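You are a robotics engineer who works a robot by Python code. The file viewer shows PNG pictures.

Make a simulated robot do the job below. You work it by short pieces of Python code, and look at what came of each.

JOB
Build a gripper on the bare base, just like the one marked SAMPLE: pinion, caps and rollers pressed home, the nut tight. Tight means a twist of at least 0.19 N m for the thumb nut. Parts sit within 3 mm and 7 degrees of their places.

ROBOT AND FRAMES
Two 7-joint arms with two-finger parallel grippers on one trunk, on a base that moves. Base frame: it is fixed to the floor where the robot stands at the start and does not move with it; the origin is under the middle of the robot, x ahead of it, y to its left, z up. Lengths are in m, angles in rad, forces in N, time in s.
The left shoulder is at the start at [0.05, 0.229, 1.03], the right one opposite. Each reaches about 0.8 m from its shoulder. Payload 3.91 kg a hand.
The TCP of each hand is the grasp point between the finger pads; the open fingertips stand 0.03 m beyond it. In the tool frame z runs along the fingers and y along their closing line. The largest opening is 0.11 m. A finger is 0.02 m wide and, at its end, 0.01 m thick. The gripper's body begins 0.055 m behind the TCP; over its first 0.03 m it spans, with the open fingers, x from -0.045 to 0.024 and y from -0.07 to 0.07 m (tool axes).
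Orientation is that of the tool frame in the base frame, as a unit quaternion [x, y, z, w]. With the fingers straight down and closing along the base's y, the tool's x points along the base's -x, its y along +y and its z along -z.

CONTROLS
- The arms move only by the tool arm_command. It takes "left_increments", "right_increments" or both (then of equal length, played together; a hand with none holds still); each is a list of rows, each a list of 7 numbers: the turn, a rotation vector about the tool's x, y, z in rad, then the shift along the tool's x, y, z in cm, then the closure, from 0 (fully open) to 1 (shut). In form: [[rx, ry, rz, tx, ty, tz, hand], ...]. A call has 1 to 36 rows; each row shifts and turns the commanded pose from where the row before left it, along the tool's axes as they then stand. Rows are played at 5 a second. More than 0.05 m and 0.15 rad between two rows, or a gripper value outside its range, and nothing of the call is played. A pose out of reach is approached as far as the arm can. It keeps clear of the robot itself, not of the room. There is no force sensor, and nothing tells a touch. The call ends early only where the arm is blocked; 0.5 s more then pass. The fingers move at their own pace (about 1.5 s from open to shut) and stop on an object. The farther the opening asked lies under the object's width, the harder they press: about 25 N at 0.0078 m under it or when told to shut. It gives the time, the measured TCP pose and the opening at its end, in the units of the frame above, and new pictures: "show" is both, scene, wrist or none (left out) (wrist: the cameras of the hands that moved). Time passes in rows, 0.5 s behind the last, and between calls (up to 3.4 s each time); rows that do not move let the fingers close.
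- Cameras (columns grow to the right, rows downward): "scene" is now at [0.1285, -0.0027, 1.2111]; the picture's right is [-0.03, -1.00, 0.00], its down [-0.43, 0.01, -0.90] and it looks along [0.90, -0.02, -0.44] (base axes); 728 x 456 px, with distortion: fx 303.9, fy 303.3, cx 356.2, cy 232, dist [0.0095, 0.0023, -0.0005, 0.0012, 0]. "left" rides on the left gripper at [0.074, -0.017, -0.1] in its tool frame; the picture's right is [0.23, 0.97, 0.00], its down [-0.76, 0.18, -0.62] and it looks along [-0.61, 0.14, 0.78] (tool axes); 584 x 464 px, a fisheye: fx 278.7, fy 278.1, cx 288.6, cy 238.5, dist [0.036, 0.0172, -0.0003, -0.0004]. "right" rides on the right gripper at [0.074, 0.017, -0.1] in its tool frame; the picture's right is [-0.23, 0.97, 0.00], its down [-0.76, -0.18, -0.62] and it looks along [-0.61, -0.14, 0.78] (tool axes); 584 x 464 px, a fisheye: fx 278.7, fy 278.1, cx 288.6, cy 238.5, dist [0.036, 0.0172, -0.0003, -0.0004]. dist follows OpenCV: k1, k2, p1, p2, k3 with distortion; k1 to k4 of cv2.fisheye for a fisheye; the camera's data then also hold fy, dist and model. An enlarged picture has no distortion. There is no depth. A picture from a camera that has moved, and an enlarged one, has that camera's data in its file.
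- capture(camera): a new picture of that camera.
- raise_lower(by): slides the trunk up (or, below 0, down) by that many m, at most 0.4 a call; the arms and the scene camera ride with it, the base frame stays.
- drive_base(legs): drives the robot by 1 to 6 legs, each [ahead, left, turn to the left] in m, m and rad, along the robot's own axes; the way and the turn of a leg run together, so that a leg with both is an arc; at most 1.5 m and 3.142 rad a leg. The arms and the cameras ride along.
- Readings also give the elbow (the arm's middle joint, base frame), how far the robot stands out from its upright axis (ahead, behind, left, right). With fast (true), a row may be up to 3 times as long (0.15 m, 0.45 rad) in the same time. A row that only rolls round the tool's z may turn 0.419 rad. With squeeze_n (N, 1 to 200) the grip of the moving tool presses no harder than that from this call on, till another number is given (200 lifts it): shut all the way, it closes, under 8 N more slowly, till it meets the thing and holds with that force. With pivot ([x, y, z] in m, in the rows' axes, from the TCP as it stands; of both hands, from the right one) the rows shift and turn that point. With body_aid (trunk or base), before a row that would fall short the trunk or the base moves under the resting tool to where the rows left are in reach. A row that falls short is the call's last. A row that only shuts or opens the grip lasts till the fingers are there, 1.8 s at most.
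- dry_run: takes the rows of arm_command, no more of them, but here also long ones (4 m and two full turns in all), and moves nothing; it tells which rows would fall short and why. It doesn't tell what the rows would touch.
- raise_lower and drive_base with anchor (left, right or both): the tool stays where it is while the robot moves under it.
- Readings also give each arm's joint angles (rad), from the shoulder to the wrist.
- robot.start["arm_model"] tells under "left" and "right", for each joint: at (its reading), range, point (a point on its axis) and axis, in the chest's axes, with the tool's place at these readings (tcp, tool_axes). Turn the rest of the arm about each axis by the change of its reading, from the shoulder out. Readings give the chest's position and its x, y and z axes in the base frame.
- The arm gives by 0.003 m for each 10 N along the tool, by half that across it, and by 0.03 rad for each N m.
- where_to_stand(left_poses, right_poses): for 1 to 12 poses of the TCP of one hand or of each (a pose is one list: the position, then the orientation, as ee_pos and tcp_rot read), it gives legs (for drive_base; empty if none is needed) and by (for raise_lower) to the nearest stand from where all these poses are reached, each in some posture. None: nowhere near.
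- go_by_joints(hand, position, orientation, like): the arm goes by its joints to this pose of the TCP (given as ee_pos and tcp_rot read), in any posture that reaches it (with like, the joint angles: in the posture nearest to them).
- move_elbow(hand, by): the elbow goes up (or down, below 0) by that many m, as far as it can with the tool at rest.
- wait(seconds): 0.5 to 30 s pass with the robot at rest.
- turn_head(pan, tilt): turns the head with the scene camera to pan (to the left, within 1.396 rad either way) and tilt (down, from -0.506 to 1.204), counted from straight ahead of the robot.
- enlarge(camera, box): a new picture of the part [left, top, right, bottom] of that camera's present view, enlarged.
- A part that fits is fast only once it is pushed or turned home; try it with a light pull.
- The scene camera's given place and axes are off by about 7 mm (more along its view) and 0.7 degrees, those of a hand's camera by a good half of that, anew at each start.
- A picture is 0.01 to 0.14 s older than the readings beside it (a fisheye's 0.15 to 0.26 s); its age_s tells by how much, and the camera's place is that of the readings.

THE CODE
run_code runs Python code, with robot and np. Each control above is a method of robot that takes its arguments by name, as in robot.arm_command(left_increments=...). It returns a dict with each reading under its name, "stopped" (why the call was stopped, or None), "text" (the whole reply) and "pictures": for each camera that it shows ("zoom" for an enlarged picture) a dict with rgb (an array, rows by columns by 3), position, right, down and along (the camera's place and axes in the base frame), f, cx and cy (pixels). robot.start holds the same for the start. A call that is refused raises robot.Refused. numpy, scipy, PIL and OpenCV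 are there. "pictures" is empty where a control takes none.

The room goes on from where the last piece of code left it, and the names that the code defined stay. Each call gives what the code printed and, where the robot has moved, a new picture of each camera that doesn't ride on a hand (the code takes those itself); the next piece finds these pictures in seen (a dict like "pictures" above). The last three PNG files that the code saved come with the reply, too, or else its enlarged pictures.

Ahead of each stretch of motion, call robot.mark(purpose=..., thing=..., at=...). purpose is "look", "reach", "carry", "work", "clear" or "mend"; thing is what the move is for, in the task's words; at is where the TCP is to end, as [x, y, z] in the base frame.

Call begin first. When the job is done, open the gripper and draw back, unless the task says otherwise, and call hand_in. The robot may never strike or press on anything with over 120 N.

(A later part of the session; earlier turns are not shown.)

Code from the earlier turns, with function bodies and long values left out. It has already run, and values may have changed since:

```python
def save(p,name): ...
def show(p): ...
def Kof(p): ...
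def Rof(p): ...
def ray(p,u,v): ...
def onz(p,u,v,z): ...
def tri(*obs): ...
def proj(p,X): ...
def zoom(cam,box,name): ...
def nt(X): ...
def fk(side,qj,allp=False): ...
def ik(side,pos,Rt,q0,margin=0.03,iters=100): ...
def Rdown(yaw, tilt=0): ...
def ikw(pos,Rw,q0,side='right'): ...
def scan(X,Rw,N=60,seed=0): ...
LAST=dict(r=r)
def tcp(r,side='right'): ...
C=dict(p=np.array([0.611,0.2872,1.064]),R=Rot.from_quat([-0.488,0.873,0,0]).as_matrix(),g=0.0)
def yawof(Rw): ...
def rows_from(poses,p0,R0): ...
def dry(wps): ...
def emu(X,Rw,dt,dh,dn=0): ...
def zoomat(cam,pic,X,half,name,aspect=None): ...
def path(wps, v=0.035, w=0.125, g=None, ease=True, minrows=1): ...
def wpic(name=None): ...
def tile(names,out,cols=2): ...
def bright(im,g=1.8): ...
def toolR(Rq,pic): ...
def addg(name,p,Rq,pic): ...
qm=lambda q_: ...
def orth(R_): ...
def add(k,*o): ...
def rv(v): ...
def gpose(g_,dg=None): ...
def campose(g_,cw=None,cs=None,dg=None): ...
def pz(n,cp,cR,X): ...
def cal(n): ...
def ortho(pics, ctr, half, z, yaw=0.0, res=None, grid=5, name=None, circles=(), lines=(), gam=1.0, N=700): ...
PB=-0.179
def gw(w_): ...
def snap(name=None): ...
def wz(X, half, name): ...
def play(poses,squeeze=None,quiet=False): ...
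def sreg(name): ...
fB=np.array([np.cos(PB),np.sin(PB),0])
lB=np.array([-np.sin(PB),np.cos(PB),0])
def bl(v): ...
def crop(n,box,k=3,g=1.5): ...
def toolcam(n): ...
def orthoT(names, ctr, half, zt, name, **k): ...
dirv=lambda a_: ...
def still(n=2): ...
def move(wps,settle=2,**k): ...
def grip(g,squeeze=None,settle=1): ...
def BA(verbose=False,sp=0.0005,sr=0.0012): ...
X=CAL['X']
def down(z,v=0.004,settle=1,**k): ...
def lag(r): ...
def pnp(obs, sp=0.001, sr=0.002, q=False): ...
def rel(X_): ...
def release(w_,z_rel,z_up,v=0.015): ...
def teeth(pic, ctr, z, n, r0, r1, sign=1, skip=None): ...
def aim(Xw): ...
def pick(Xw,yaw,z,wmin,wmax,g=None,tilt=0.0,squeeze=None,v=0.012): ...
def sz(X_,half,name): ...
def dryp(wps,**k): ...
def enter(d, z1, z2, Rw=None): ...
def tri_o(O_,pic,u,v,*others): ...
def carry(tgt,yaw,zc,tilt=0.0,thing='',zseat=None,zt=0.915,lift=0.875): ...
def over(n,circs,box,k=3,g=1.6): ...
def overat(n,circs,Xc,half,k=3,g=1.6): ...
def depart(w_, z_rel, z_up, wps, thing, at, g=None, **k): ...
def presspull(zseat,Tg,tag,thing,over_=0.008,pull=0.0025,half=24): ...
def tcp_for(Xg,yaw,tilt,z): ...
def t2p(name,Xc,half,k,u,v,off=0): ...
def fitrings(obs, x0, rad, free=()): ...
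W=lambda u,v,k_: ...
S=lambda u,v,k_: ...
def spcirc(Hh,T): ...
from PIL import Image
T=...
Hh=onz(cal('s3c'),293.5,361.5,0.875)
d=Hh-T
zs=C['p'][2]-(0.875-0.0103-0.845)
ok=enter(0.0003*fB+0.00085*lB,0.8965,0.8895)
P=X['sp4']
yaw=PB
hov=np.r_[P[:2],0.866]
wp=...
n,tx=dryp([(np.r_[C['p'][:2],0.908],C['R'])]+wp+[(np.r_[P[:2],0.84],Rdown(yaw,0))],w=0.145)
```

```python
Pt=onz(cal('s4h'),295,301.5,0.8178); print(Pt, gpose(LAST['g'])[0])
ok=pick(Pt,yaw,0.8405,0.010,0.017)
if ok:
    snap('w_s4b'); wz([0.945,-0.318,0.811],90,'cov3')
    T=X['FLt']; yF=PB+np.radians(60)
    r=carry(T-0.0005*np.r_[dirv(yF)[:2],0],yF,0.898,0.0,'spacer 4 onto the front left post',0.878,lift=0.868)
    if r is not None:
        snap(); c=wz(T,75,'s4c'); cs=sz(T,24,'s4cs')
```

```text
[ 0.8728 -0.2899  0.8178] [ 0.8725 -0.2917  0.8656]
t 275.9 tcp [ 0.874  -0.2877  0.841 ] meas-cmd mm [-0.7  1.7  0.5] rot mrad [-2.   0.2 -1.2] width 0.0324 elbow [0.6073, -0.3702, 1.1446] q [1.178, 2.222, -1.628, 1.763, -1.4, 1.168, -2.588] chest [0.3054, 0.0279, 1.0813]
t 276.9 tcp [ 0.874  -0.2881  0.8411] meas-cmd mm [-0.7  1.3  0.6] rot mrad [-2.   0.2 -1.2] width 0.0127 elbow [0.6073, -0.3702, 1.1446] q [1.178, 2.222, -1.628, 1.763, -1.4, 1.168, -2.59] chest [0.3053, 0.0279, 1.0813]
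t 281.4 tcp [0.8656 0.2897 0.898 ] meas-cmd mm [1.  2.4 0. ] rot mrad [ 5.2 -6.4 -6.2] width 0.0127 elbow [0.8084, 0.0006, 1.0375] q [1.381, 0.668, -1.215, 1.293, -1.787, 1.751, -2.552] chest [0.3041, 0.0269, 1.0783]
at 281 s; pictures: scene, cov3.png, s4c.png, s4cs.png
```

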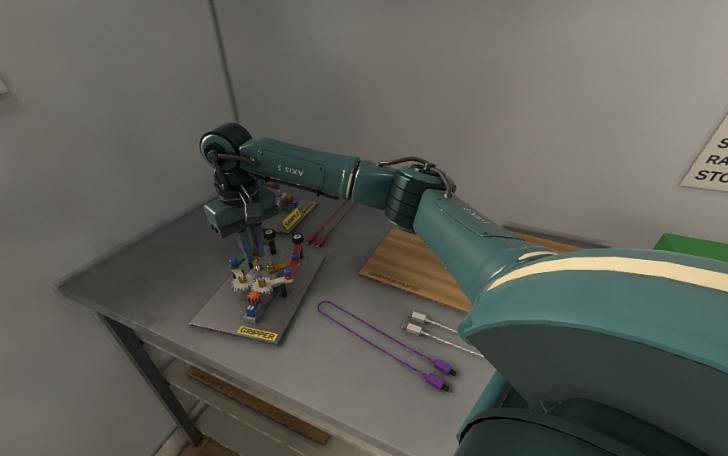

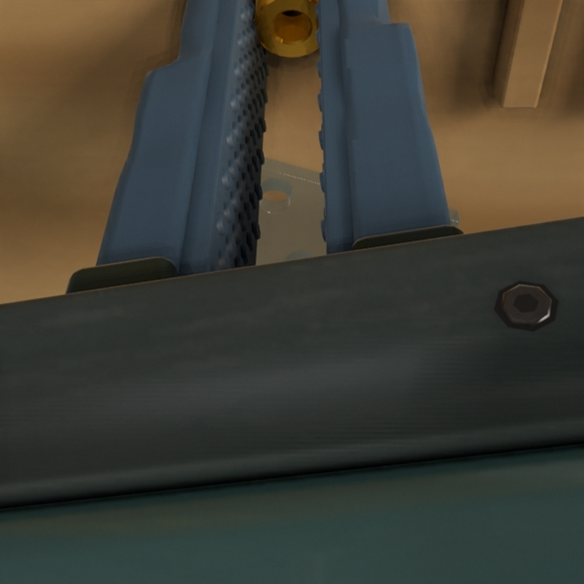

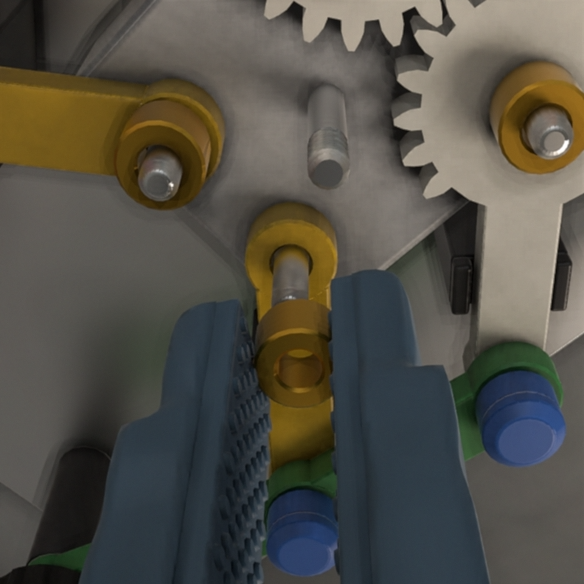

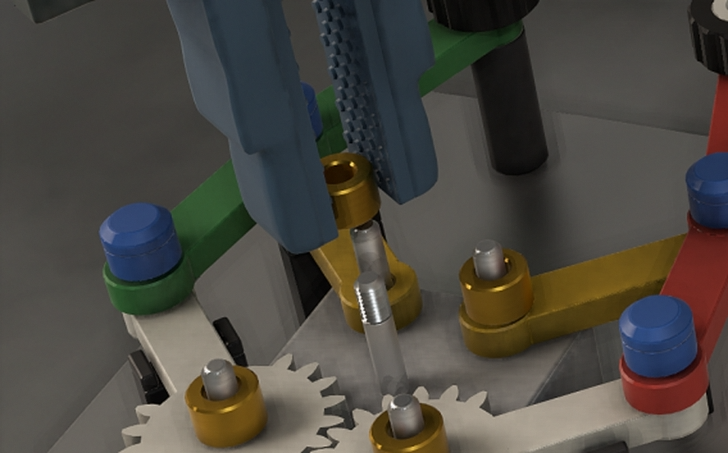

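```python
pnp([('s4c','FRt',157,184),('s4c','RLt',554,141),('s4c','STt',328,174.5)],0.001)
pnp([('s4cs','RLt',215,366),('s4cs','RRt',402,401),('s4cs','FRt',486.5,246),('s4cs','STt',368,278)],0.001)
Hh=tri((cal('s4c'),299.5,371),(cal('s4cs'),341,173)); print(Hh); Hh=Hh[0]; d=Hh-T; print(d*1000,d@fB*1000,d@lB*1000)
tile([overat('s4c',spcirc(Hh,T),T,110,3),overat('s4cs',spcirc(Hh,T),T,82,4)],'t1.png')
```

```text
pnp w103 [-0.4  0.2  0.7  0.4  0.2 -0.3] res [ 0.2  0.8  1.   1.1 -1.1 -1.8]
pnp S_w103 [ 0.2 -0.1 -0.3 -0.5  0.5  0.5] res [-0.3 -0.4 -0.1 -0.5 -0.6 -0.3  1.   1.3]
(array([0.8673, 0.2913, 0.8726]), [0.27, 0.27])
[ 2.3781  3.6425 11.6852] 1.6916069092612454 4.007760831496542
at 281 s; pictures: t1.png
```

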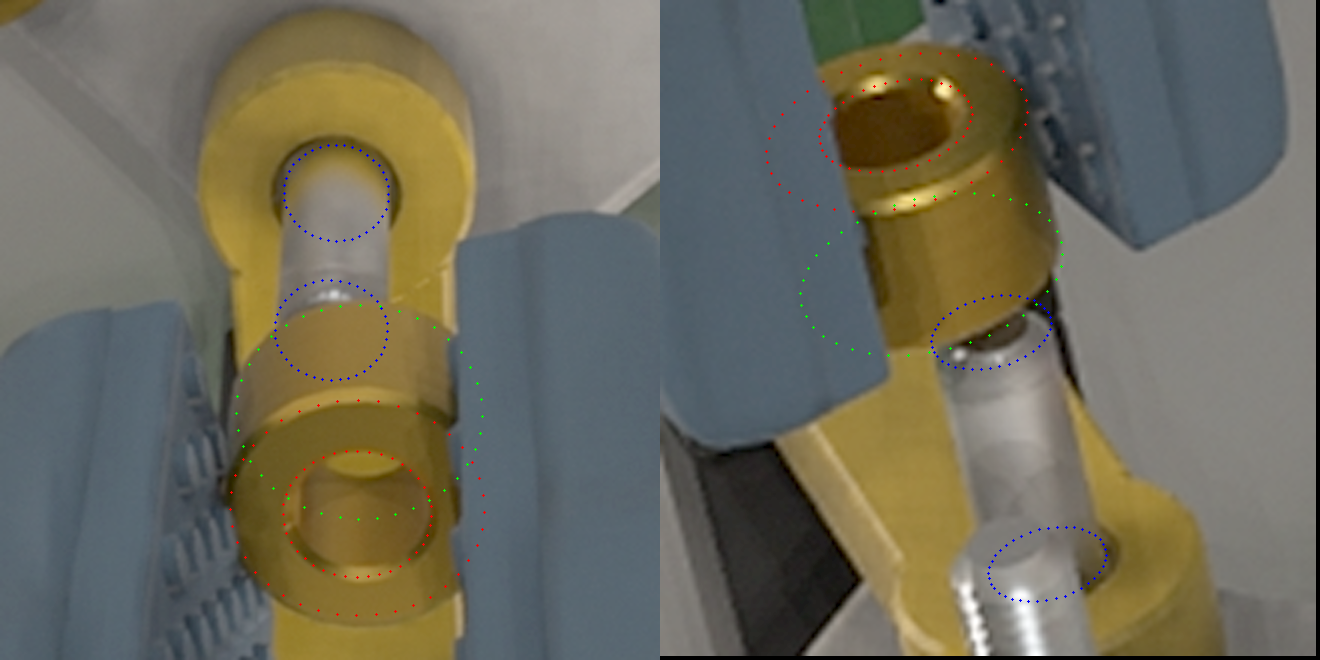

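```python
a=tri((cal('s4c'),*t2p('s4c',T,110,3,180,301)),(cal('s4cs'),*t2p('s4cs',T,82,4,1140,247,660)))
b=tri((cal('s4c'),*t2p('s4c',T,110,3,458,240)),(cal('s4cs'),*t2p('s4cs',T,82,4,888,378,660)))
tp,Rp=gpose(LAST['g']); print(tp)
for q in (a,b): print(q, Rp.T@(q[0]-tp)*1000)
print('spacer in tool',Rp.T@(Hh-tp)*1000)
T3=X['FRt']
a3=tri((cal('s3c'),*t2p('s3c',T3,90,4,130,236)),(cal('s3cs'),*t2p('s3cs',T3,90,4,1062,422,720)))
b3=tri((cal('s3c'),*t2p('s3c',T3,90,4,503,158)),(cal('s3cs'),*t2p('s3cs',T3,90,4,810,371,720)))
t3,R3=gpose('w99'); H3=onz(cal('s3c'),293.5,361.5,0.875)
for q in (a3,b3): print(q, R3.T@(q[0]-t3)*1000)
print('spacer3 in tool',R3.T@(H3-t3)*1000)
for z in [0.8726,0.8735,0.8745,0.8755]:
    h=onz(cal('s4c'),299.5,371,z); print(z,(h-T)*1000,Rp.T@(h-tp)*1000,proj(cal('s4cs'),h))
```

```text
[0.8652 0.2899 0.8987]
(array([0.8654, 0.2788, 0.8668]), [0.09, 0.09]) [ 8.5809 -7.3488 31.8541]
(array([0.8542, 0.2881, 0.8668]), [0.19, 0.19]) [ 8.78    7.1739 31.8329]
spacer in tool [-2.2548 -0.6461 26.1461]
(array([0.8475, 0.256 , 0.8681]), [0.31, 0.31]) [ 9.4659 -7.068  30.8061]
(array([0.8502, 0.27  , 0.8681]), [0.08, 0.08]) [ 9.3389  7.1432 30.8095]
spacer3 in tool [-2.2323 -0.008  23.8782]
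0.8726 [ 2.3077  3.9099 11.6919] [-2.412  -0.4186 26.1404] [[338.2225 173.1823]]
0.8735 [ 1.8385  3.5754 12.5919] [-1.8597 -0.2815 25.2358] [[338.1903 171.275 ]]
0.8745 [ 1.3171  3.2037 13.5919] [-1.2461 -0.1291 24.2307] [[338.1545 169.1489]]
0.8755 [ 0.7957  2.832  14.5919] [-0.6325  0.0233 23.2256] [[338.1185 167.0154]]
at 281 s; pictures: none, as the robot has not moved
```

```python
zs=C['p'][2]-(0.8738-0.0103-0.845); print(zs)
dd=np.array([0.0017,0.00345,0])
play([(C['p']-0.8*dd,C['R'],C['g'])],quiet=True) if False else None
xy=C['p'][:2]-dd[:2]
r=play([(np.r_[xy,z],C['R'],C['g']) for z in (0.898,0.8965,0.894,0.8915,0.8895,0.8895)]); ok=lag(r)<0.002; print(ok)
if ok:
    r=down(zs+0.0003,v=0.005); print(lag(r))
snap(); c=wz(T,75,'s4d'); cs=sz(T,24,'s4ds')
```

```text
0.8795
t 282.7 tcp [0.8636 0.2855 0.8948] meas-cmd mm [0.7 1.7 5.3] rot mrad [ 1.8  0.8 -5.3] width 0.0126 elbow [0.8118, -0.0077, 1.0367] q [1.37, 0.681, -1.215, 1.307, -1.782, 1.749, -2.55] chest [0.3043, 0.0269, 1.0788]
False
at 283 s; pictures: scene, s4d.png, s4ds.png
```

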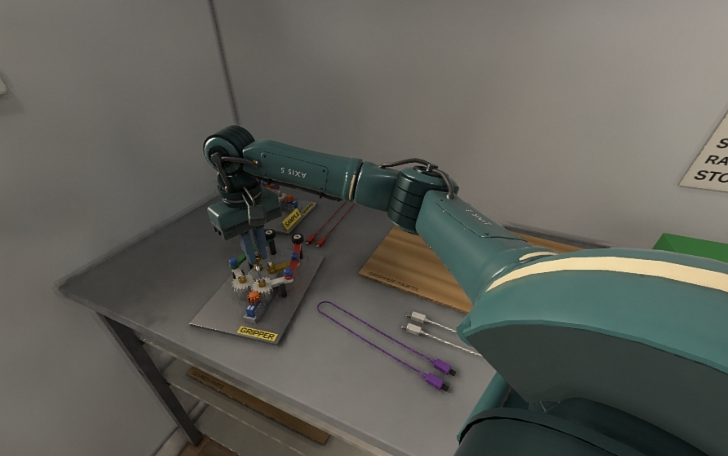

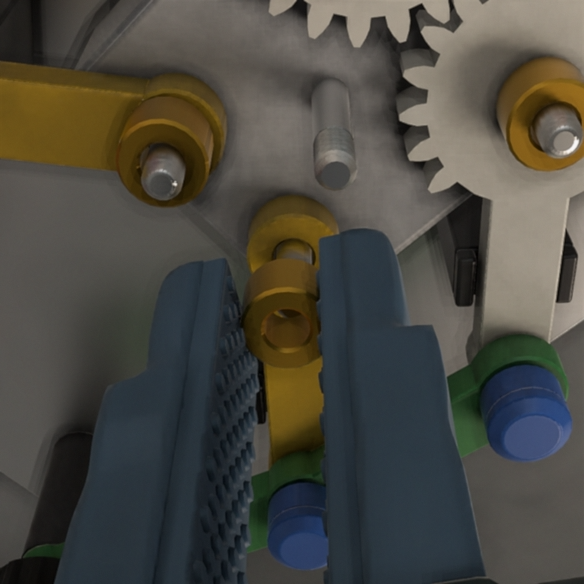

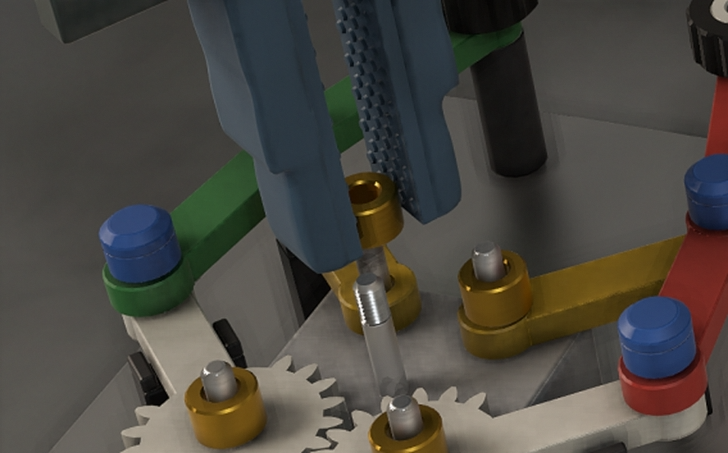

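```python
pnp([('s4d','FRt',160,184),('s4d','RLt',562.5,141),('s4d','STt',335,175.5)],0.001)
pnp([('s4ds','RLt',215.5,368),('s4ds','RRt',402,403),('s4ds','FRt',485.5,248),('s4ds','STt',368,280)],0.001)
Hh=tri((cal('s4d'),286.5,331),(cal('s4ds'),364,191)); print(Hh); Hh=Hh[0]; print((Hh-T)*1000)
for z in [0.870,0.8705,0.871,0.8715]:
    h=onz(cal('s4d'),286.5,331,z); h2=onz(cal('s4ds'),364,191,z); print(z,(h-T)*1000,(h2-T)*1000)
Hh=onz(cal('s4d'),286.5,331,0.8708)
tile([overat('s4d',spcirc(Hh,T),T,82,4),overat('s4ds',spcirc(Hh,T),T,82,4)],'t1.png')
```

```text
pnp w104 [-0.4 -0.3 -0.1  0.5  0.2 -0.4] res [ 0.9  0.5  0.8  1.2 -1.7 -1.7]
pnp S_w104 [ 0.2 -0.  -0.1 -0.3  0.5  0.4] res [-0.6 -0.4 -0.3 -0.7  0.1 -0.2  0.9  1.3]
(array([0.8636, 0.2853, 0.8718]), [0.26, 0.26])
[-1.3347 -2.3851 10.8626]
0.87 [-0.4872 -1.4812  9.0919] [ 0.802  -1.5872  9.0919]
0.8705 [-0.7433 -1.6643  9.5919] [ 0.2067 -1.8876  9.5919]
0.871 [-0.9994 -1.8475 10.0919] [-0.3885 -2.188  10.0919]
0.8715 [-1.2555 -2.0306 10.5919] [-0.9837 -2.4884 10.5919]
at 283 s; pictures: t1.png
```

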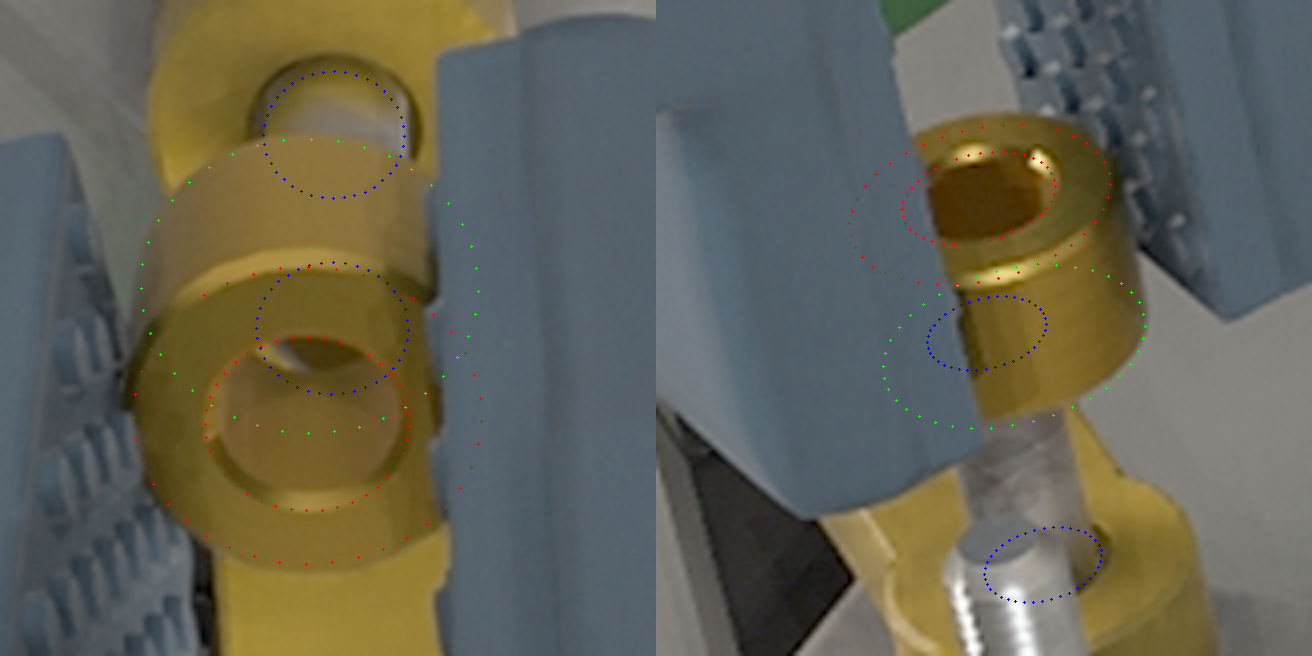

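```python
robot.mark(purpose='mend',thing='spacer 4 (centre it on the post)',at=[float(C['p'][0]+0.001),float(C['p'][1]+0.0019),float(zs)])
p0=C['p'].copy(); xy=p0[:2]+np.array([0.0010,0.0019])
r=play([(np.r_[p0[:2],0.8955],C['R'],C['g'])]+[(np.r_[xy,z],C['R'],C['g']) for z in (0.8955,0.8945,0.8925,0.8905,0.8905)]); ok=lag(r)<0.002; print(ok)
if ok:
    robot.mark(purpose='carry',thing='spacer 4 onto the front left post',at=[float(xy[0]),float(xy[1]),float(zs)])
    r=down(zs,v=0.005); print(lag(r))
snap(); c=wz(T,75,'s4e'); cs=sz(T,24,'s4es')
```

```text
t 284.1 tcp [0.864  0.2865 0.8911] meas-cmd mm [0.1 0.8 0.6] rot mrad [-3.5  2.8 -3.5] width 0.0124 elbow [0.8136, -0.0044, 1.0372] q [1.37, 0.674, -1.218, 1.299, -1.784, 1.745, -2.552] chest [0.3038, 0.0274, 1.0792]
True
t 284.9 tcp [0.8644 0.2869 0.8808] meas-cmd mm [0.5 1.2 1.3] rot mrad [-2.7  1.  -3.5] width 0.0124 elbow [0.8104, -0.0063, 1.0308] q [1.353, 0.674, -1.225, 1.297, -1.792, 1.723, -2.555] chest [0.3036, 0.0273, 1.0792]
0.0013000000000000789
at 285 s; pictures: scene, s4e.png, s4es.png
```

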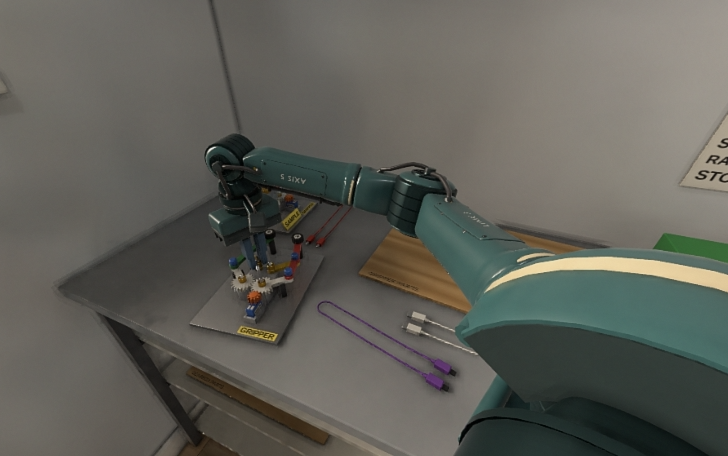

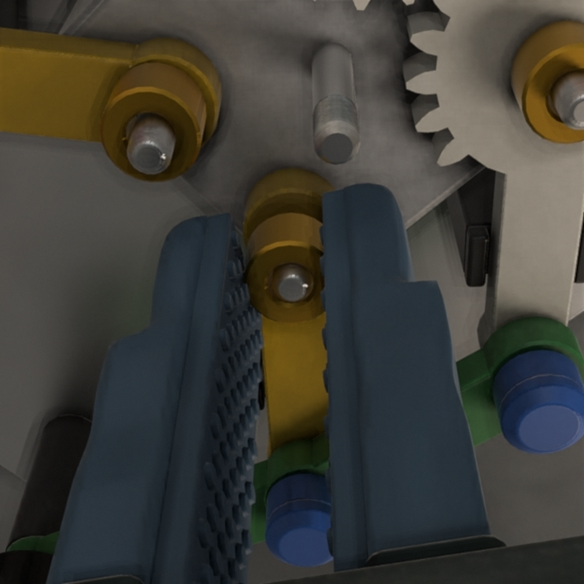

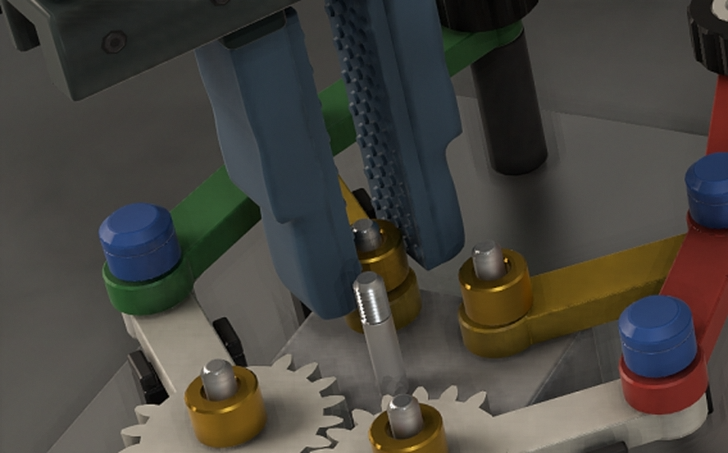

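```python
ctr=np.array([0.945,-0.318,0.811])
O1=ortho([cal('cov1')],ctr,0.055,0.811,-0.757,name='o1.png',gam=1.0,N=660)
O2=ortho([cal('cov2')],ctr,0.055,0.811,-0.757,name='o2.png',gam=1.0,N=660)
tile([Image.open('o1.png'),Image.open('o2.png')],'t1.png') if False else None
for k_ in ['RLt','RRt','FLt','FRt','STt']: print(k_,rel(X[k_]))
```

```text
RLt [  0.   20.3 861.3]
RRt [ -0.  -20.3 861.5]
FLt [ 46.3  14.  860.9]
FRt [ 46.2 -14.  861.1]
STt [ 25.4  -0.1 866.6]
at 285 s; pictures: o1.png.png, o2.png.png
```

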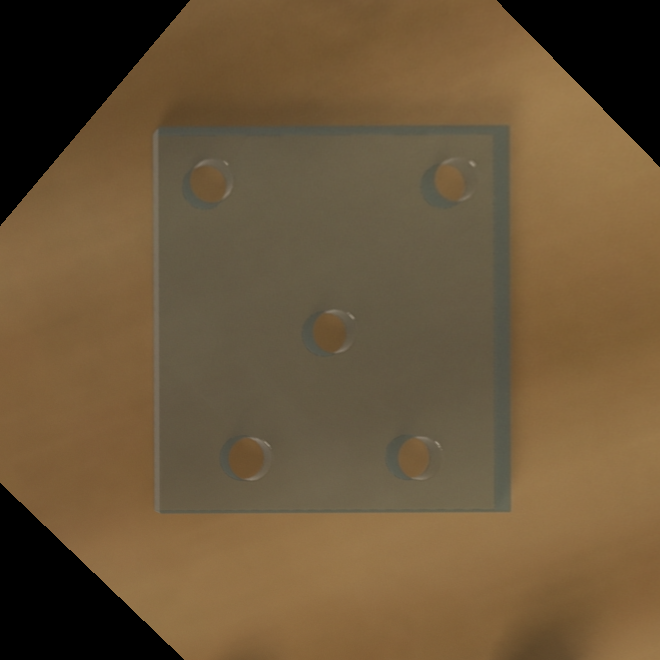

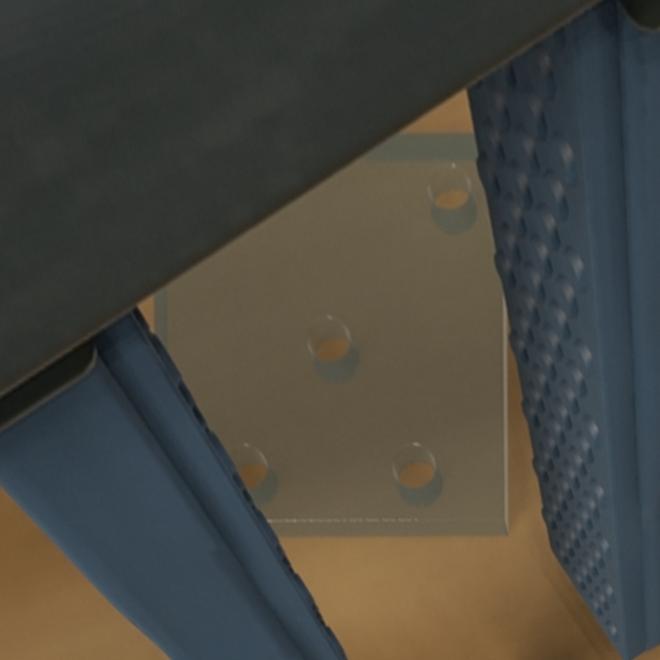

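```python
P=O1['tow'](335,318.5); print(P); P=np.r_[P[:2],0.811]; X['cov']=P; yaw=-0.757; hov=np.r_[P[:2],0.862]
wp=[(np.r_[0.872,0.23,0.916],Rdown(yF-0.2,0)),(np.r_[0.91,-0.05,0.90],Rdown(-0.2,0)),(np.r_[P[:2]+np.array([-0.003,0.02]),0.876],Rdown(yaw+0.02,0)),(hov,Rdown(yaw,0))]
n,tx=dryp([(np.r_[C['p'][:2],0.908],C['R'])]+wp+[(np.r_[P[:2],0.837],Rdown(yaw,0))],w=0.145); print(n,tx[:400])
if 'every row' in tx:
    robot.mark(purpose='clear',thing='spacer 4',at=[float(C['p'][0]),float(C['p'][1]),0.908])
    p0=C['p'].copy(); g_=gw(0.019)
    play([(p0,C['R'],g_),(p0,C['R'],g_),(p0+[0,0,0.008],C['R'],g_),(p0+[0,0,0.022],C['R'],g_)],quiet=True)
    robot.mark(purpose='reach',thing='clear cover',at=[float(x) for x in hov])
    r=move([(np.r_[p0[:2],0.908],C['R'])]+wp,g=gw(0.076),w=0.145); print(r['stopped'])
    snap('w_cv'); sz(X['STt'],30,'b1'); c=wz(P,110,'cov4'); O4=ortho([c],P,0.055,0.811,yaw,name='o4',gam=1.0,N=660)
```

```text
[ 0.9458 -0.3199  0.811 ]
21 every row is in reach
t 290.9 tcp [ 0.942  -0.3202  0.8621] meas-cmd mm [-3.8 -0.3  0.1] rot mrad [2.6 1.1 0.8] width 0.0761 elbow [0.6551, -0.3518, 1.1319] q [1.147, 2.059, -1.525, 1.398, -1.309, 1.283, -2.206] chest [0.3052, 0.0276, 1.0807]
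None
at 291 s; pictures: scene, b1.png, cov4.png, o4.png
```

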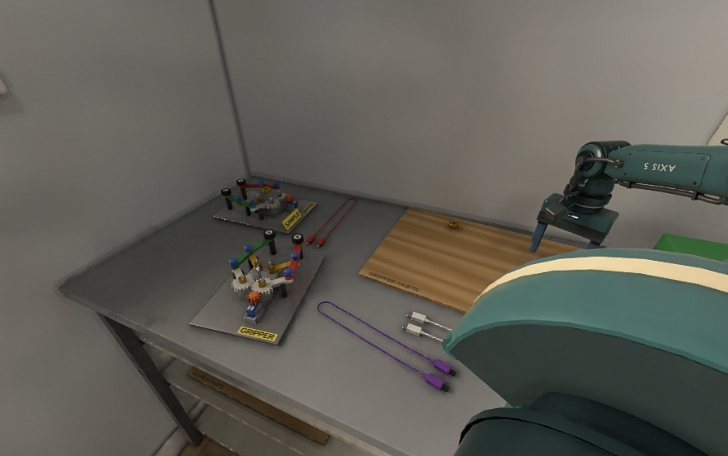

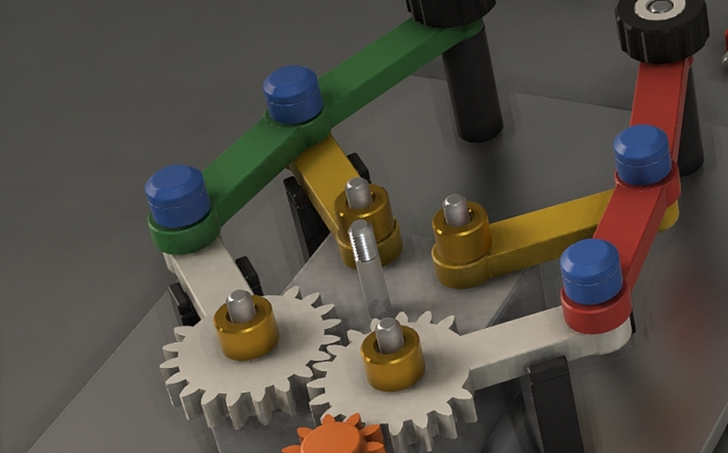

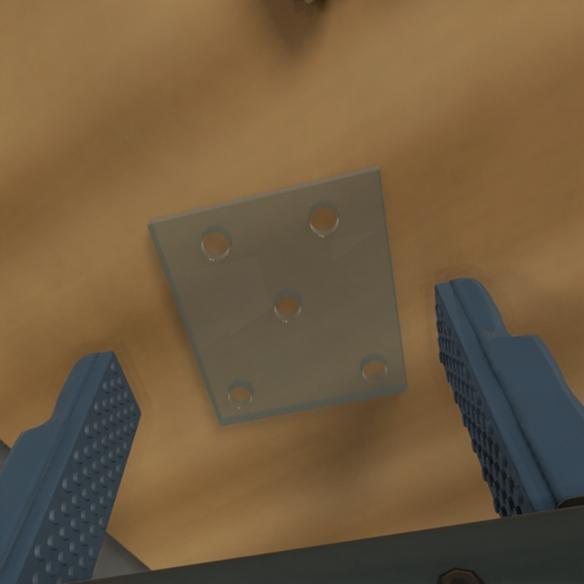

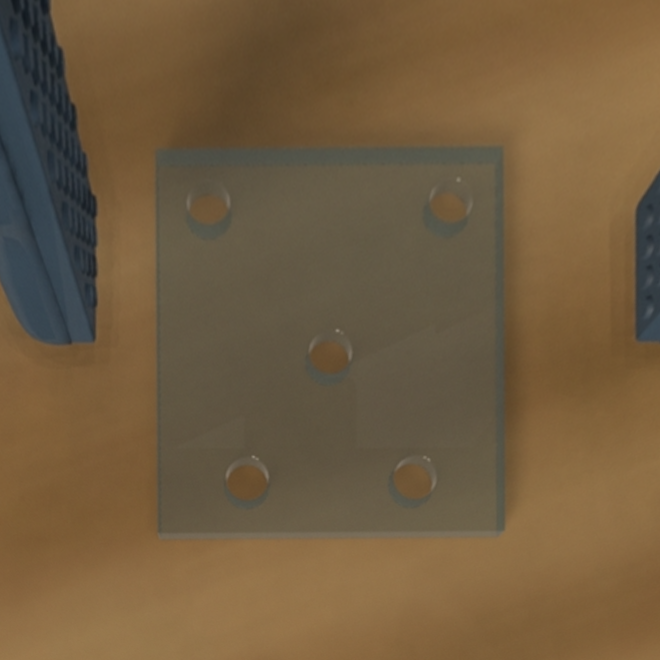

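```python
Pc=O4['tow'](331,338.5); xy=aim(np.r_[Pc[:2],0.811]); print(Pc,xy,C['p'])
xy=0.7*xy+0.3*P[:2]; yaw=-0.750; Rw=Rdown(yaw,0)
robot.mark(purpose='reach',thing='clear cover',at=[float(xy[0]),float(xy[1]),0.8372])
r=play([(np.r_[xy,z],Rw,gw(w_)) for z,w_ in [(0.854,0.074),(0.846,0.072),(0.841,0.070),(0.8385,0.070),(0.837,0.070),(0.837,0.070),(0.837,0.070)]])
snap('w_cv2'); c=wz(P,110,'cov5'); O5=ortho([c],P,0.055,0.811,yaw,name='o5',gam=1.0,N=660)
```

```text
[ 0.9447 -0.3191  0.811 ] [ 0.9485 -0.3188] [ 0.9458 -0.3199  0.862 ]
t 292.4 tcp [ 0.9464 -0.3177  0.8393] meas-cmd mm [-1.3  1.4  2.3] rot mrad [ 0.7  1.9 -6.2] width 0.07 elbow [0.66, -0.3488, 1.1286] q [1.148, 2.025, -1.595, 1.375, -1.297, 1.216, -2.213] chest [0.3054, 0.0276, 1.0807]
at 292 s; pictures: scene, cov5.png, o5.png
```

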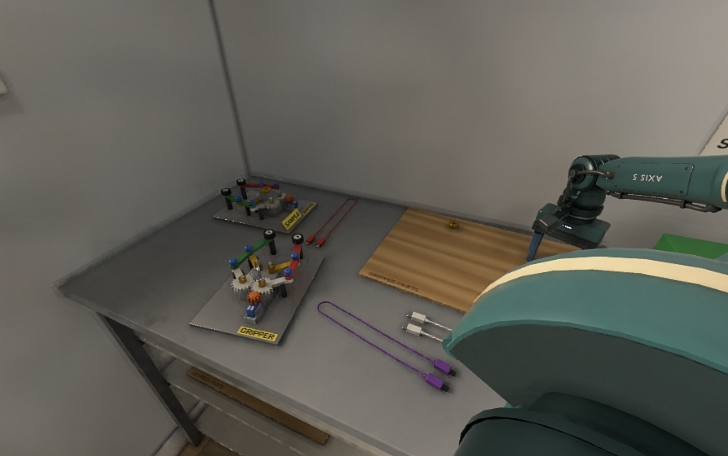

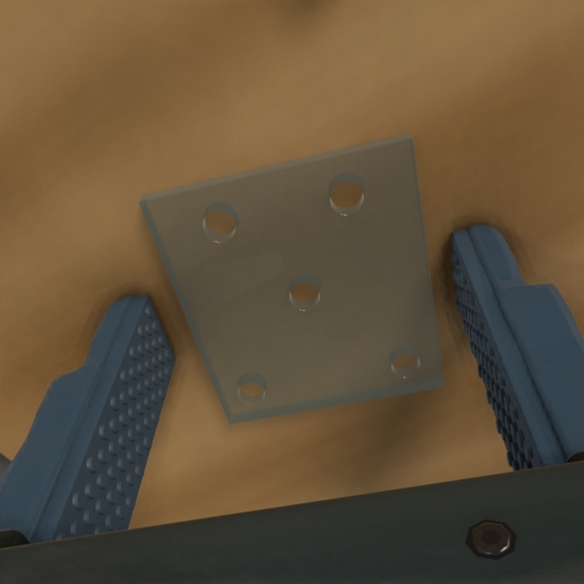

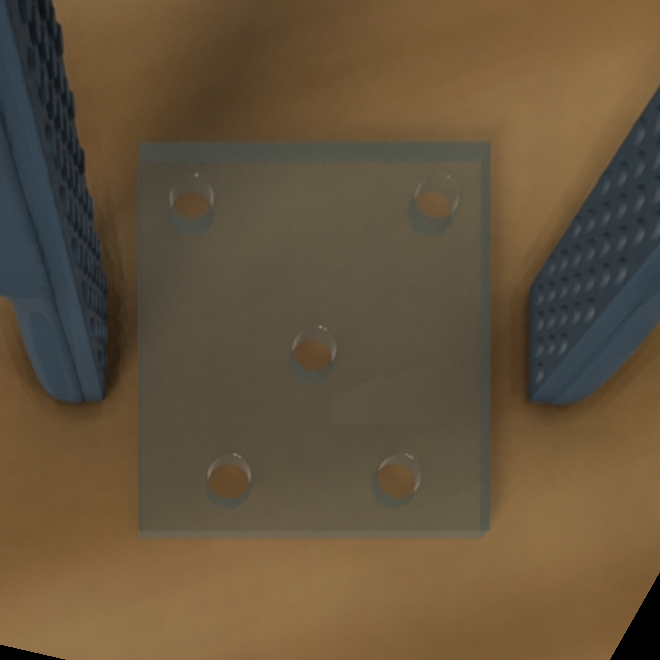

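```python
p=np.r_[C['p'][:2],0.8383]
r=play([(p,Rw,C['g']),(p,Rw,1.0),(p,Rw,1.0)])
snap('w_cv3'); c=wz(P,110,'cov6'); O6=ortho([c],P,0.055,0.811,yaw,name='o6',gam=1.0,N=660)
```

```text
t 293.6 tcp [ 0.9446 -0.3185  0.8394] meas-cmd mm [-3.1  0.6  1.1] rot mrad [ 0.7  1.9 -6.2] width 0.057 elbow [0.6616, -0.3502, 1.1272] q [1.148, 2.025, -1.592, 1.375, -1.297, 1.218, -2.213] chest [0.3053, 0.0276, 1.0807]
at 294 s; pictures: scene, cov6.png, o6.png
```

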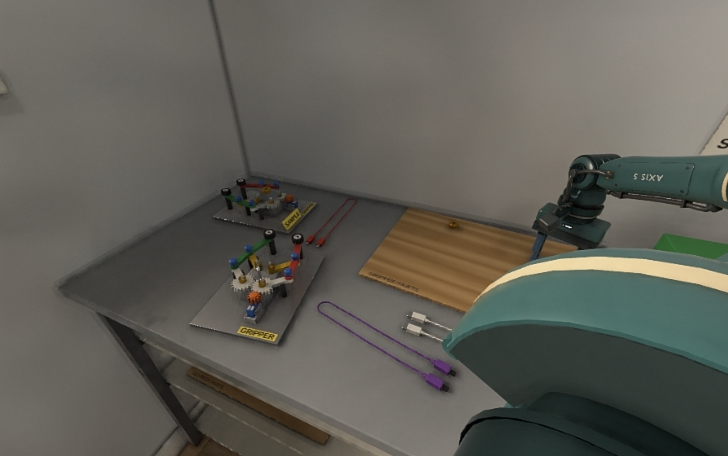

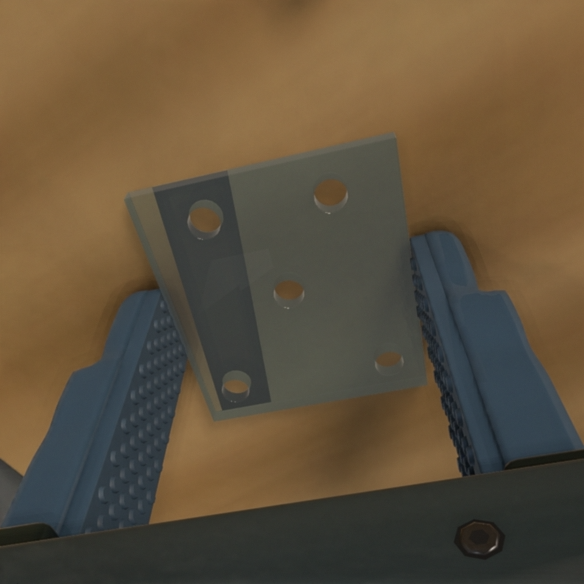

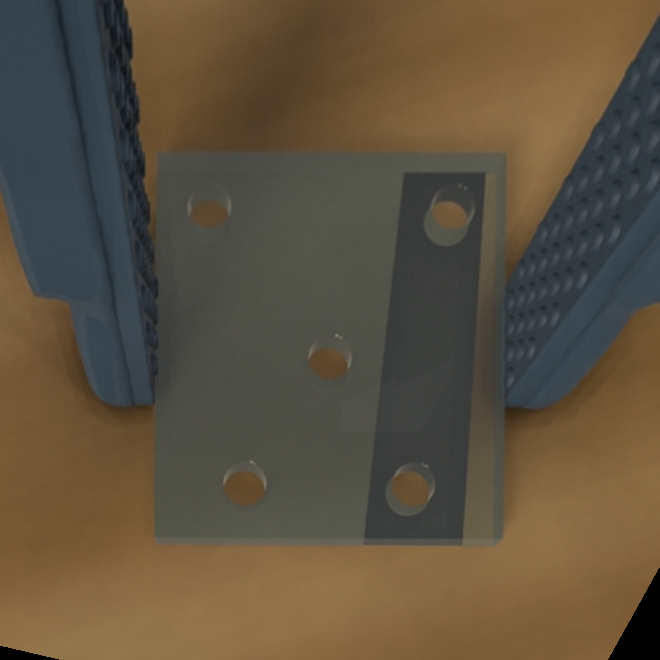

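```python
tp,Rp=gpose(LAST['g'])
# in the ortho the cover's rear is up, so its right-rear hole is on the picture's left
HT={k_:Rp.T@(np.r_[O6['tow'](u,v)[:2],0.811]-tp) for k_,(u,v) in {'RRt':(209.5,205),'RLt':(453,206.5),'STt':(330,355.5),'FRt':(245,482),'FLt':(413,484.5)}.items()}
for k_,v in HT.items(): print(k_,np.round(v*1000,2))
def fitcover(pts):
    # pts: key -> world xy of holes; returns shift at the stud and turn that bring them onto the posts
    A=np.array([pts[k_][:2] for k_ in pts]); B=np.array([X[k_][:2] for k_ in pts]); a=A.mean(0); b=B.mean(0); A0=A-a; B0=B-b
    th=np.arctan2((A0[:,0]*B0[:,1]-A0[:,1]*B0[:,0]).sum(),(A0*B0).sum()); R2=np.array([[np.cos(th),-np.sin(th)],[np.sin(th),np.cos(th)]])
    return a,b,th,R2,np.round((A0@R2.T-B0)*1000,2)
yC=PB-np.pi; Rc=Rdown(yC,0)
a,b,th,R2,res=fitcover({k_:Rc@v for k_,v in HT.items()}); print(th,res)
yC=yC+th; tgt=np.r_[b-R2@a,0.9015]; print(yC,tgt)
p0=C['p'].copy(); dv=np.r_[tgt[:2]-p0[:2],0]; dv/=np.linalg.norm(dv); y0=-0.75
wp=[(np.r_[p0[:2],0.862],C['R']),(np.r_[(p0+0.06*dv)[:2],0.895],Rdown(y0-0.25,0)),(np.r_[(0.5*(p0+tgt))[:2],0.915],Rdown((y0+yC)/2-0.1,0)),(np.r_[(tgt-0.05*dv)[:2],0.918],Rdown(yC+0.1,0)),(np.r_[tgt[:2],0.912],Rdown(yC,0)),(tgt,Rdown(yC,0))]
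n,tx=dryp(wp+[(np.r_[tgt[:2],0.885],Rdown(yC,0))],w=0.145); print(n,tx[:500])
if 'every row' in tx:
    robot.mark(purpose='carry',thing='clear cover onto the posts',at=[float(tgt[0]),float(tgt[1]),0.8865])
    r=move(wp,w=0.145); print(r['stopped'])
    snap('w_cv4'); T=X['STt']; c=wz(T,100,'cov7'); cs=sz(T,26,'cov7s')
```

```text
RRt [-22.61  20.07  28.33]
RLt [-22.65 -20.52  28.38]
STt [ 2.33 -0.19 28.4 ]
FRt [23.51 13.82 28.43]
FLt [ 23.73 -14.18  28.46]
0.0002558738074616604 [[ 0.14 -0.06]
 [ 0.03  0.01]
 [-0.3   0.14]
 [ 0.02 -0.  ]
 [ 0.11 -0.09]]
-3.3203367797823313 [0.8391 0.2779 0.9015]
22 every row is in reach
t 298.3 tcp [0.8384 0.2779 0.9035] meas-cmd mm [-0.7  0.   2. ] rot mrad [ 7.8 -2.7 -5.5] width 0.057 elbow [0.8095, -0.0169, 1.0312] q [1.349, 0.705, -1.173, 1.433, -1.778, 1.789, 1.726] chest [0.3029, 0.0279, 1.0775]
None
at 298 s; pictures: scene, cov7.png, cov7s.png
```

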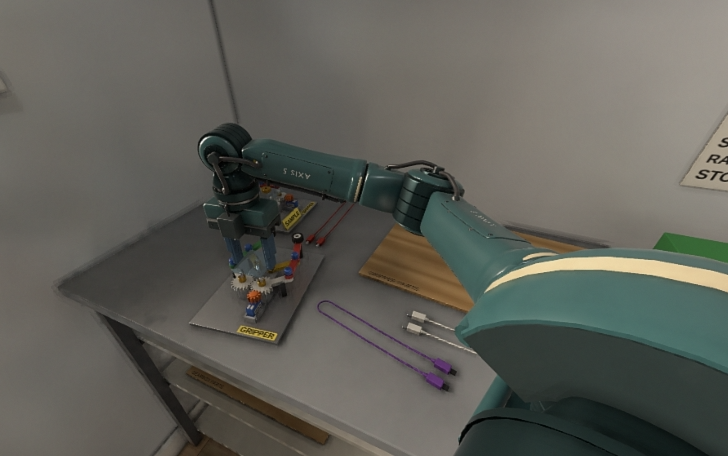

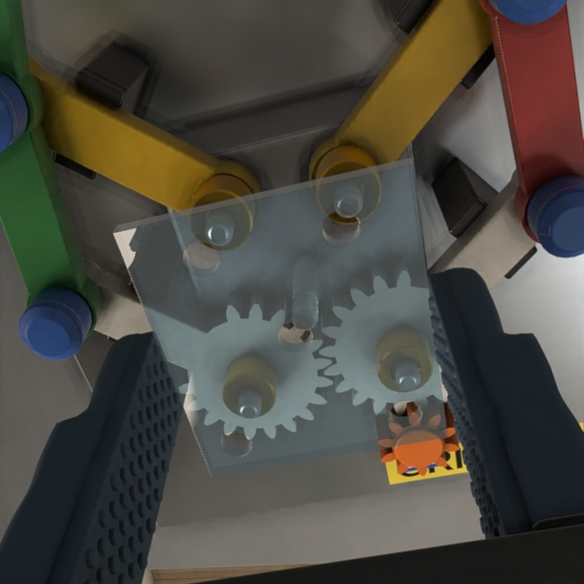

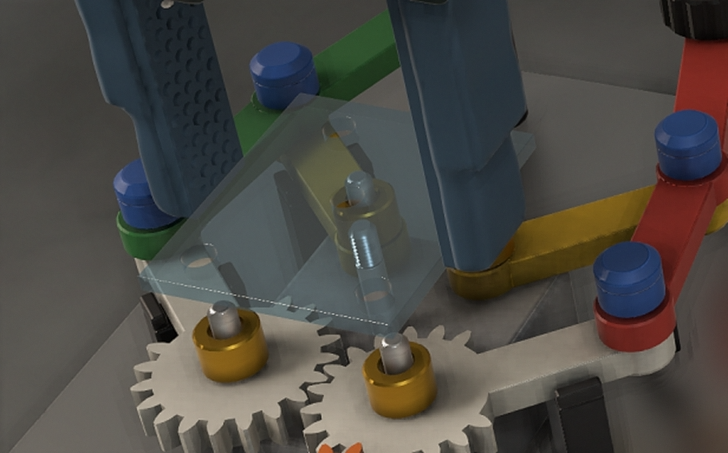

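```python
tile([crop('cov7',(165,195,265,295),4,1.3),crop('cov7',(295,165,395,265),4,1.3),crop('cov7',(250,275,350,375),4,1.3),crop('cov7',(195,370,295,470),4,1.3),crop('cov7',(355,345,455,445),4,1.3)],'t1.png',3)
pnp([('cov7','FLt',217,235),('cov7','FRt',348,206),('cov7','RLt',249,405),('cov7','RRt',408,378)],0.001)
pnp([('cov7s','RLt',221.5,307),('cov7s','RRt',393.5,338.5),('cov7s','FLt',358,178),('cov7s','STt',361,228)],0.001)
tp,Rp=gpose(LAST['g']); HW={k_:tp+Rp@v for k_,v in HT.items()}
for k_ in HW: print(k_,np.round((HW[k_]-X[k_])*1000,2))
cir=[(HW[k_],0.0036,(255,0,0)) for k_ in HW]+[(X[k_],0.002,(0,255,0)) for k_ in HW]
tile([overat('cov7',cir,T,160,2),overat('cov7s',cir,T,160,2)],'t2.png')
```

```text
pnp w_cv4 [ 2.2  1.3  1.6  0.5  0.9 -0.8] res [ 1.7 -2.9 -1.2 -1.6  0.1  3.2 -1.3  2. ]
pnp S_w_cv4 [-0.2 -0.2 -0.  -0.3  0.3  0.2] res [-1.2  0.2 -0.3  0.9 -0.2 -0.6  1.8 -0.5]
RRt [ 1.54  1.6  15.14]
RLt [ 1.66  1.64 15.54]
STt [ 1.19  1.64 10.1 ]
FRt [ 1.4   1.4  15.45]
FLt [ 1.65  1.28 15.85]
at 298 s; pictures: t1.png, t2.png
```

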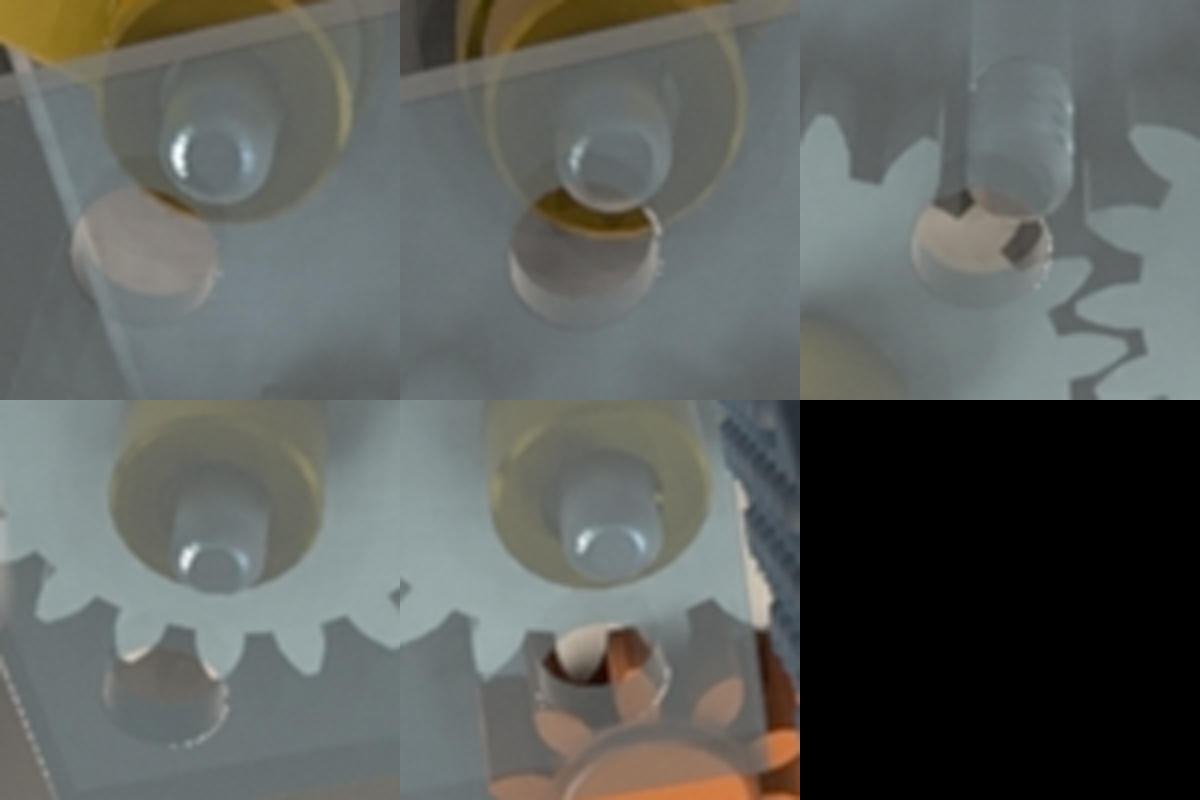

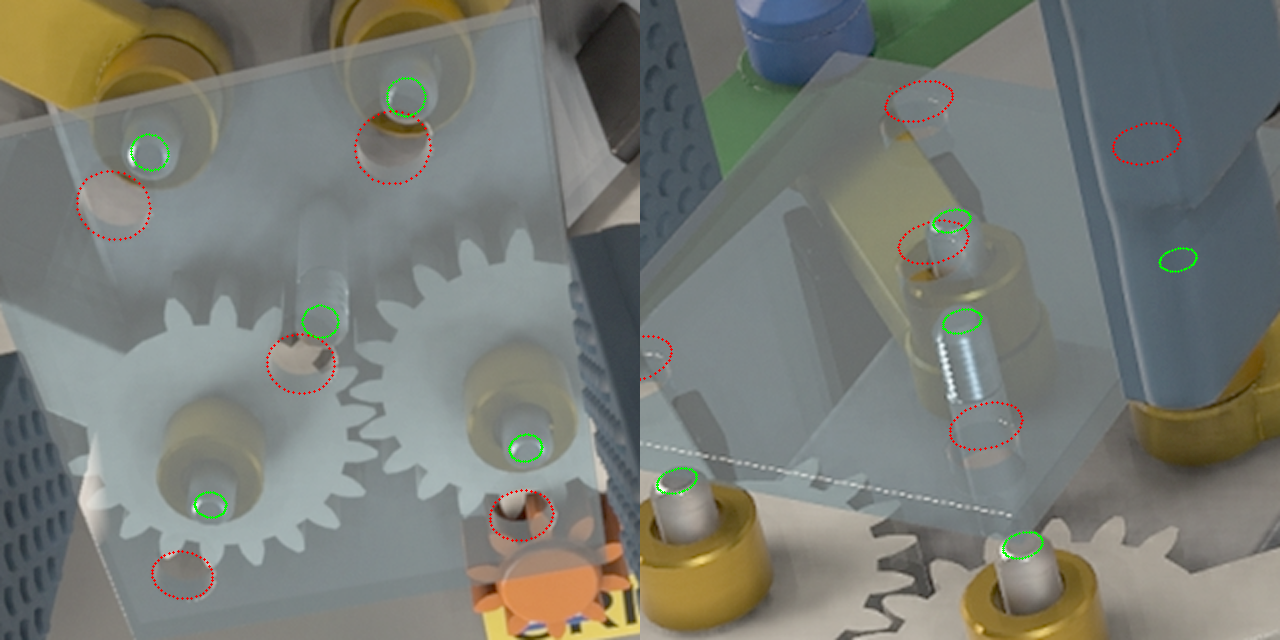

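```python
pnp([('cov7','FLt',218.3,234.1),('cov7','FRt',347.6,205.1),('cov7','RLt',248.4,411.6),('cov7','RRt',407.1,382.1),('cov7','STt',304.6,319.6)],0.0015)
hp={'FLt':(200.9,258.4),'FRt':(340.9,228.4),'STt':(295.1,336.6),'RLt':(236.1,443.6),'RRt':(405.1,413.4)}
tp,Rp=gpose(LAST['g']); HW={k_:tp+Rp@v for k_,v in HT.items()}
for k_ in HW: print(k_,np.round((HW[k_]-X[k_])*1000,2),proj(cal('cov7'),HW[k_]),hp[k_],proj(cal('cov7s'),HW[k_]))
tile([crop('cov7s',(300,90,400,190),4,1.3),crop('cov7s',(150,210,250,310),4,1.3),crop('cov7s',(310,160,410,260),4,1.3),crop('cov7s',(325,250,425,350),4,1.3)],'t1.png',2)
```

```text
pnp w_cv4 [ 1.8  1.5 -0.1 -0.1 -0.  -0.1] res [-0.3 -0.5 -0.2  0.6  0.2 -0.4  0.6  0.7 -0.4 -0.6]
RRt [ 1.22  1.77 13.39] [[404.5586 413.7148]] (405.1, 413.4) [[375.0807 287.0851]]
RLt [ 1.32  1.81 13.77] [[235.1488 443.4712]] (236.1, 443.6) [[199.9905 253.6381]]
STt [0.86 1.83 8.36] [[294.2469 337.9105]] (295.1, 336.6) [[348.6554 195.0112]]
FRt [ 1.09  1.6  13.74] [[340.1575 229.9399]] (340.9, 228.4) [[455.1491 145.4093]]
FLt [ 1.32  1.49 14.13] [[200.6382 258.809 ]] (200.9, 258.4) [[341.4114 124.417 ]]
at 298 s; pictures: t1.png
```

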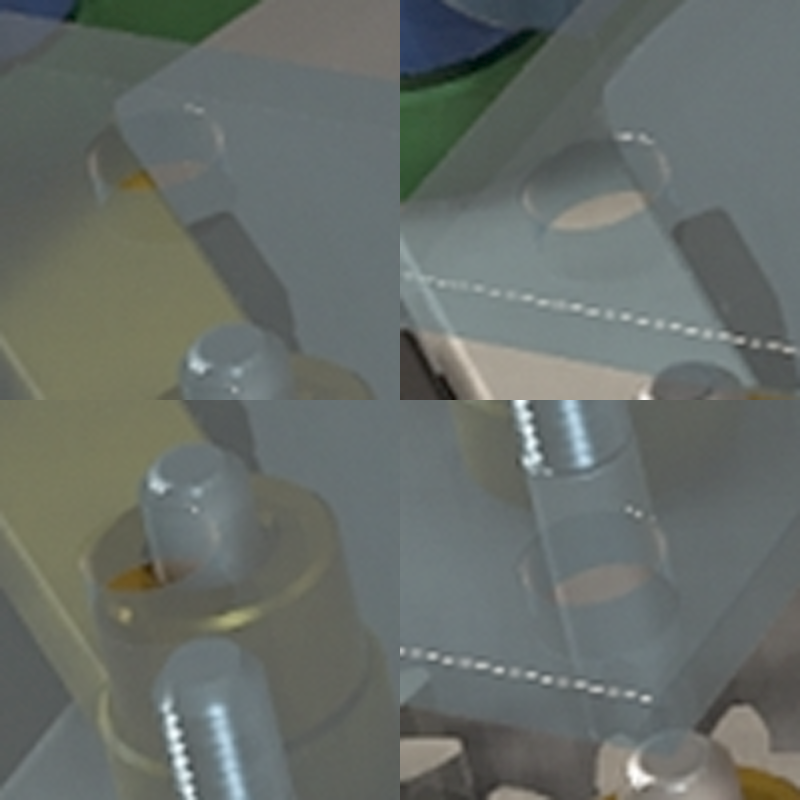

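```python
sp={'FLt':(338.9,127.1),'RLt':(198.4,255.1),'STt':(347.6,197.1),'RRt':(372.6,288.9)}
HW2={}
for k_ in sp:
    q=tri((cal('cov7'),*hp[k_]),(cal('cov7s'),*sp[k_])); HW2[k_]=q[0]; print(k_,np.round((q[0]-X[k_])*1000,2),q[0][2],q[1])
a,b,th,R2,res=fitcover(HW2); print((a-b)*1000,th,res)
print(tp,C['p'])
```

```text
FLt [ 1.07  1.86 13.47] 0.8743798566011394 [0.23, 0.23]
RLt [ 0.99  1.89 13.58] 0.8749233508955558 [0.17, 0.17]
STt [0.72 1.89 7.84] 0.8744373283464073 [0.22, 0.22]
RRt [ 0.93  1.95 13.1 ] 0.8745682195396063 [0.28, 0.28]
[0.9284 1.895 ] 0.002105205265016857 [[ 0.14  0.03]
 [ 0.02 -0.04]
 [-0.19  0.01]
 [ 0.04  0.01]]
[0.8402 0.2794 0.9034] [0.8391 0.2779 0.9015]
at 298 s; pictures: none, as the robot has not moved
```

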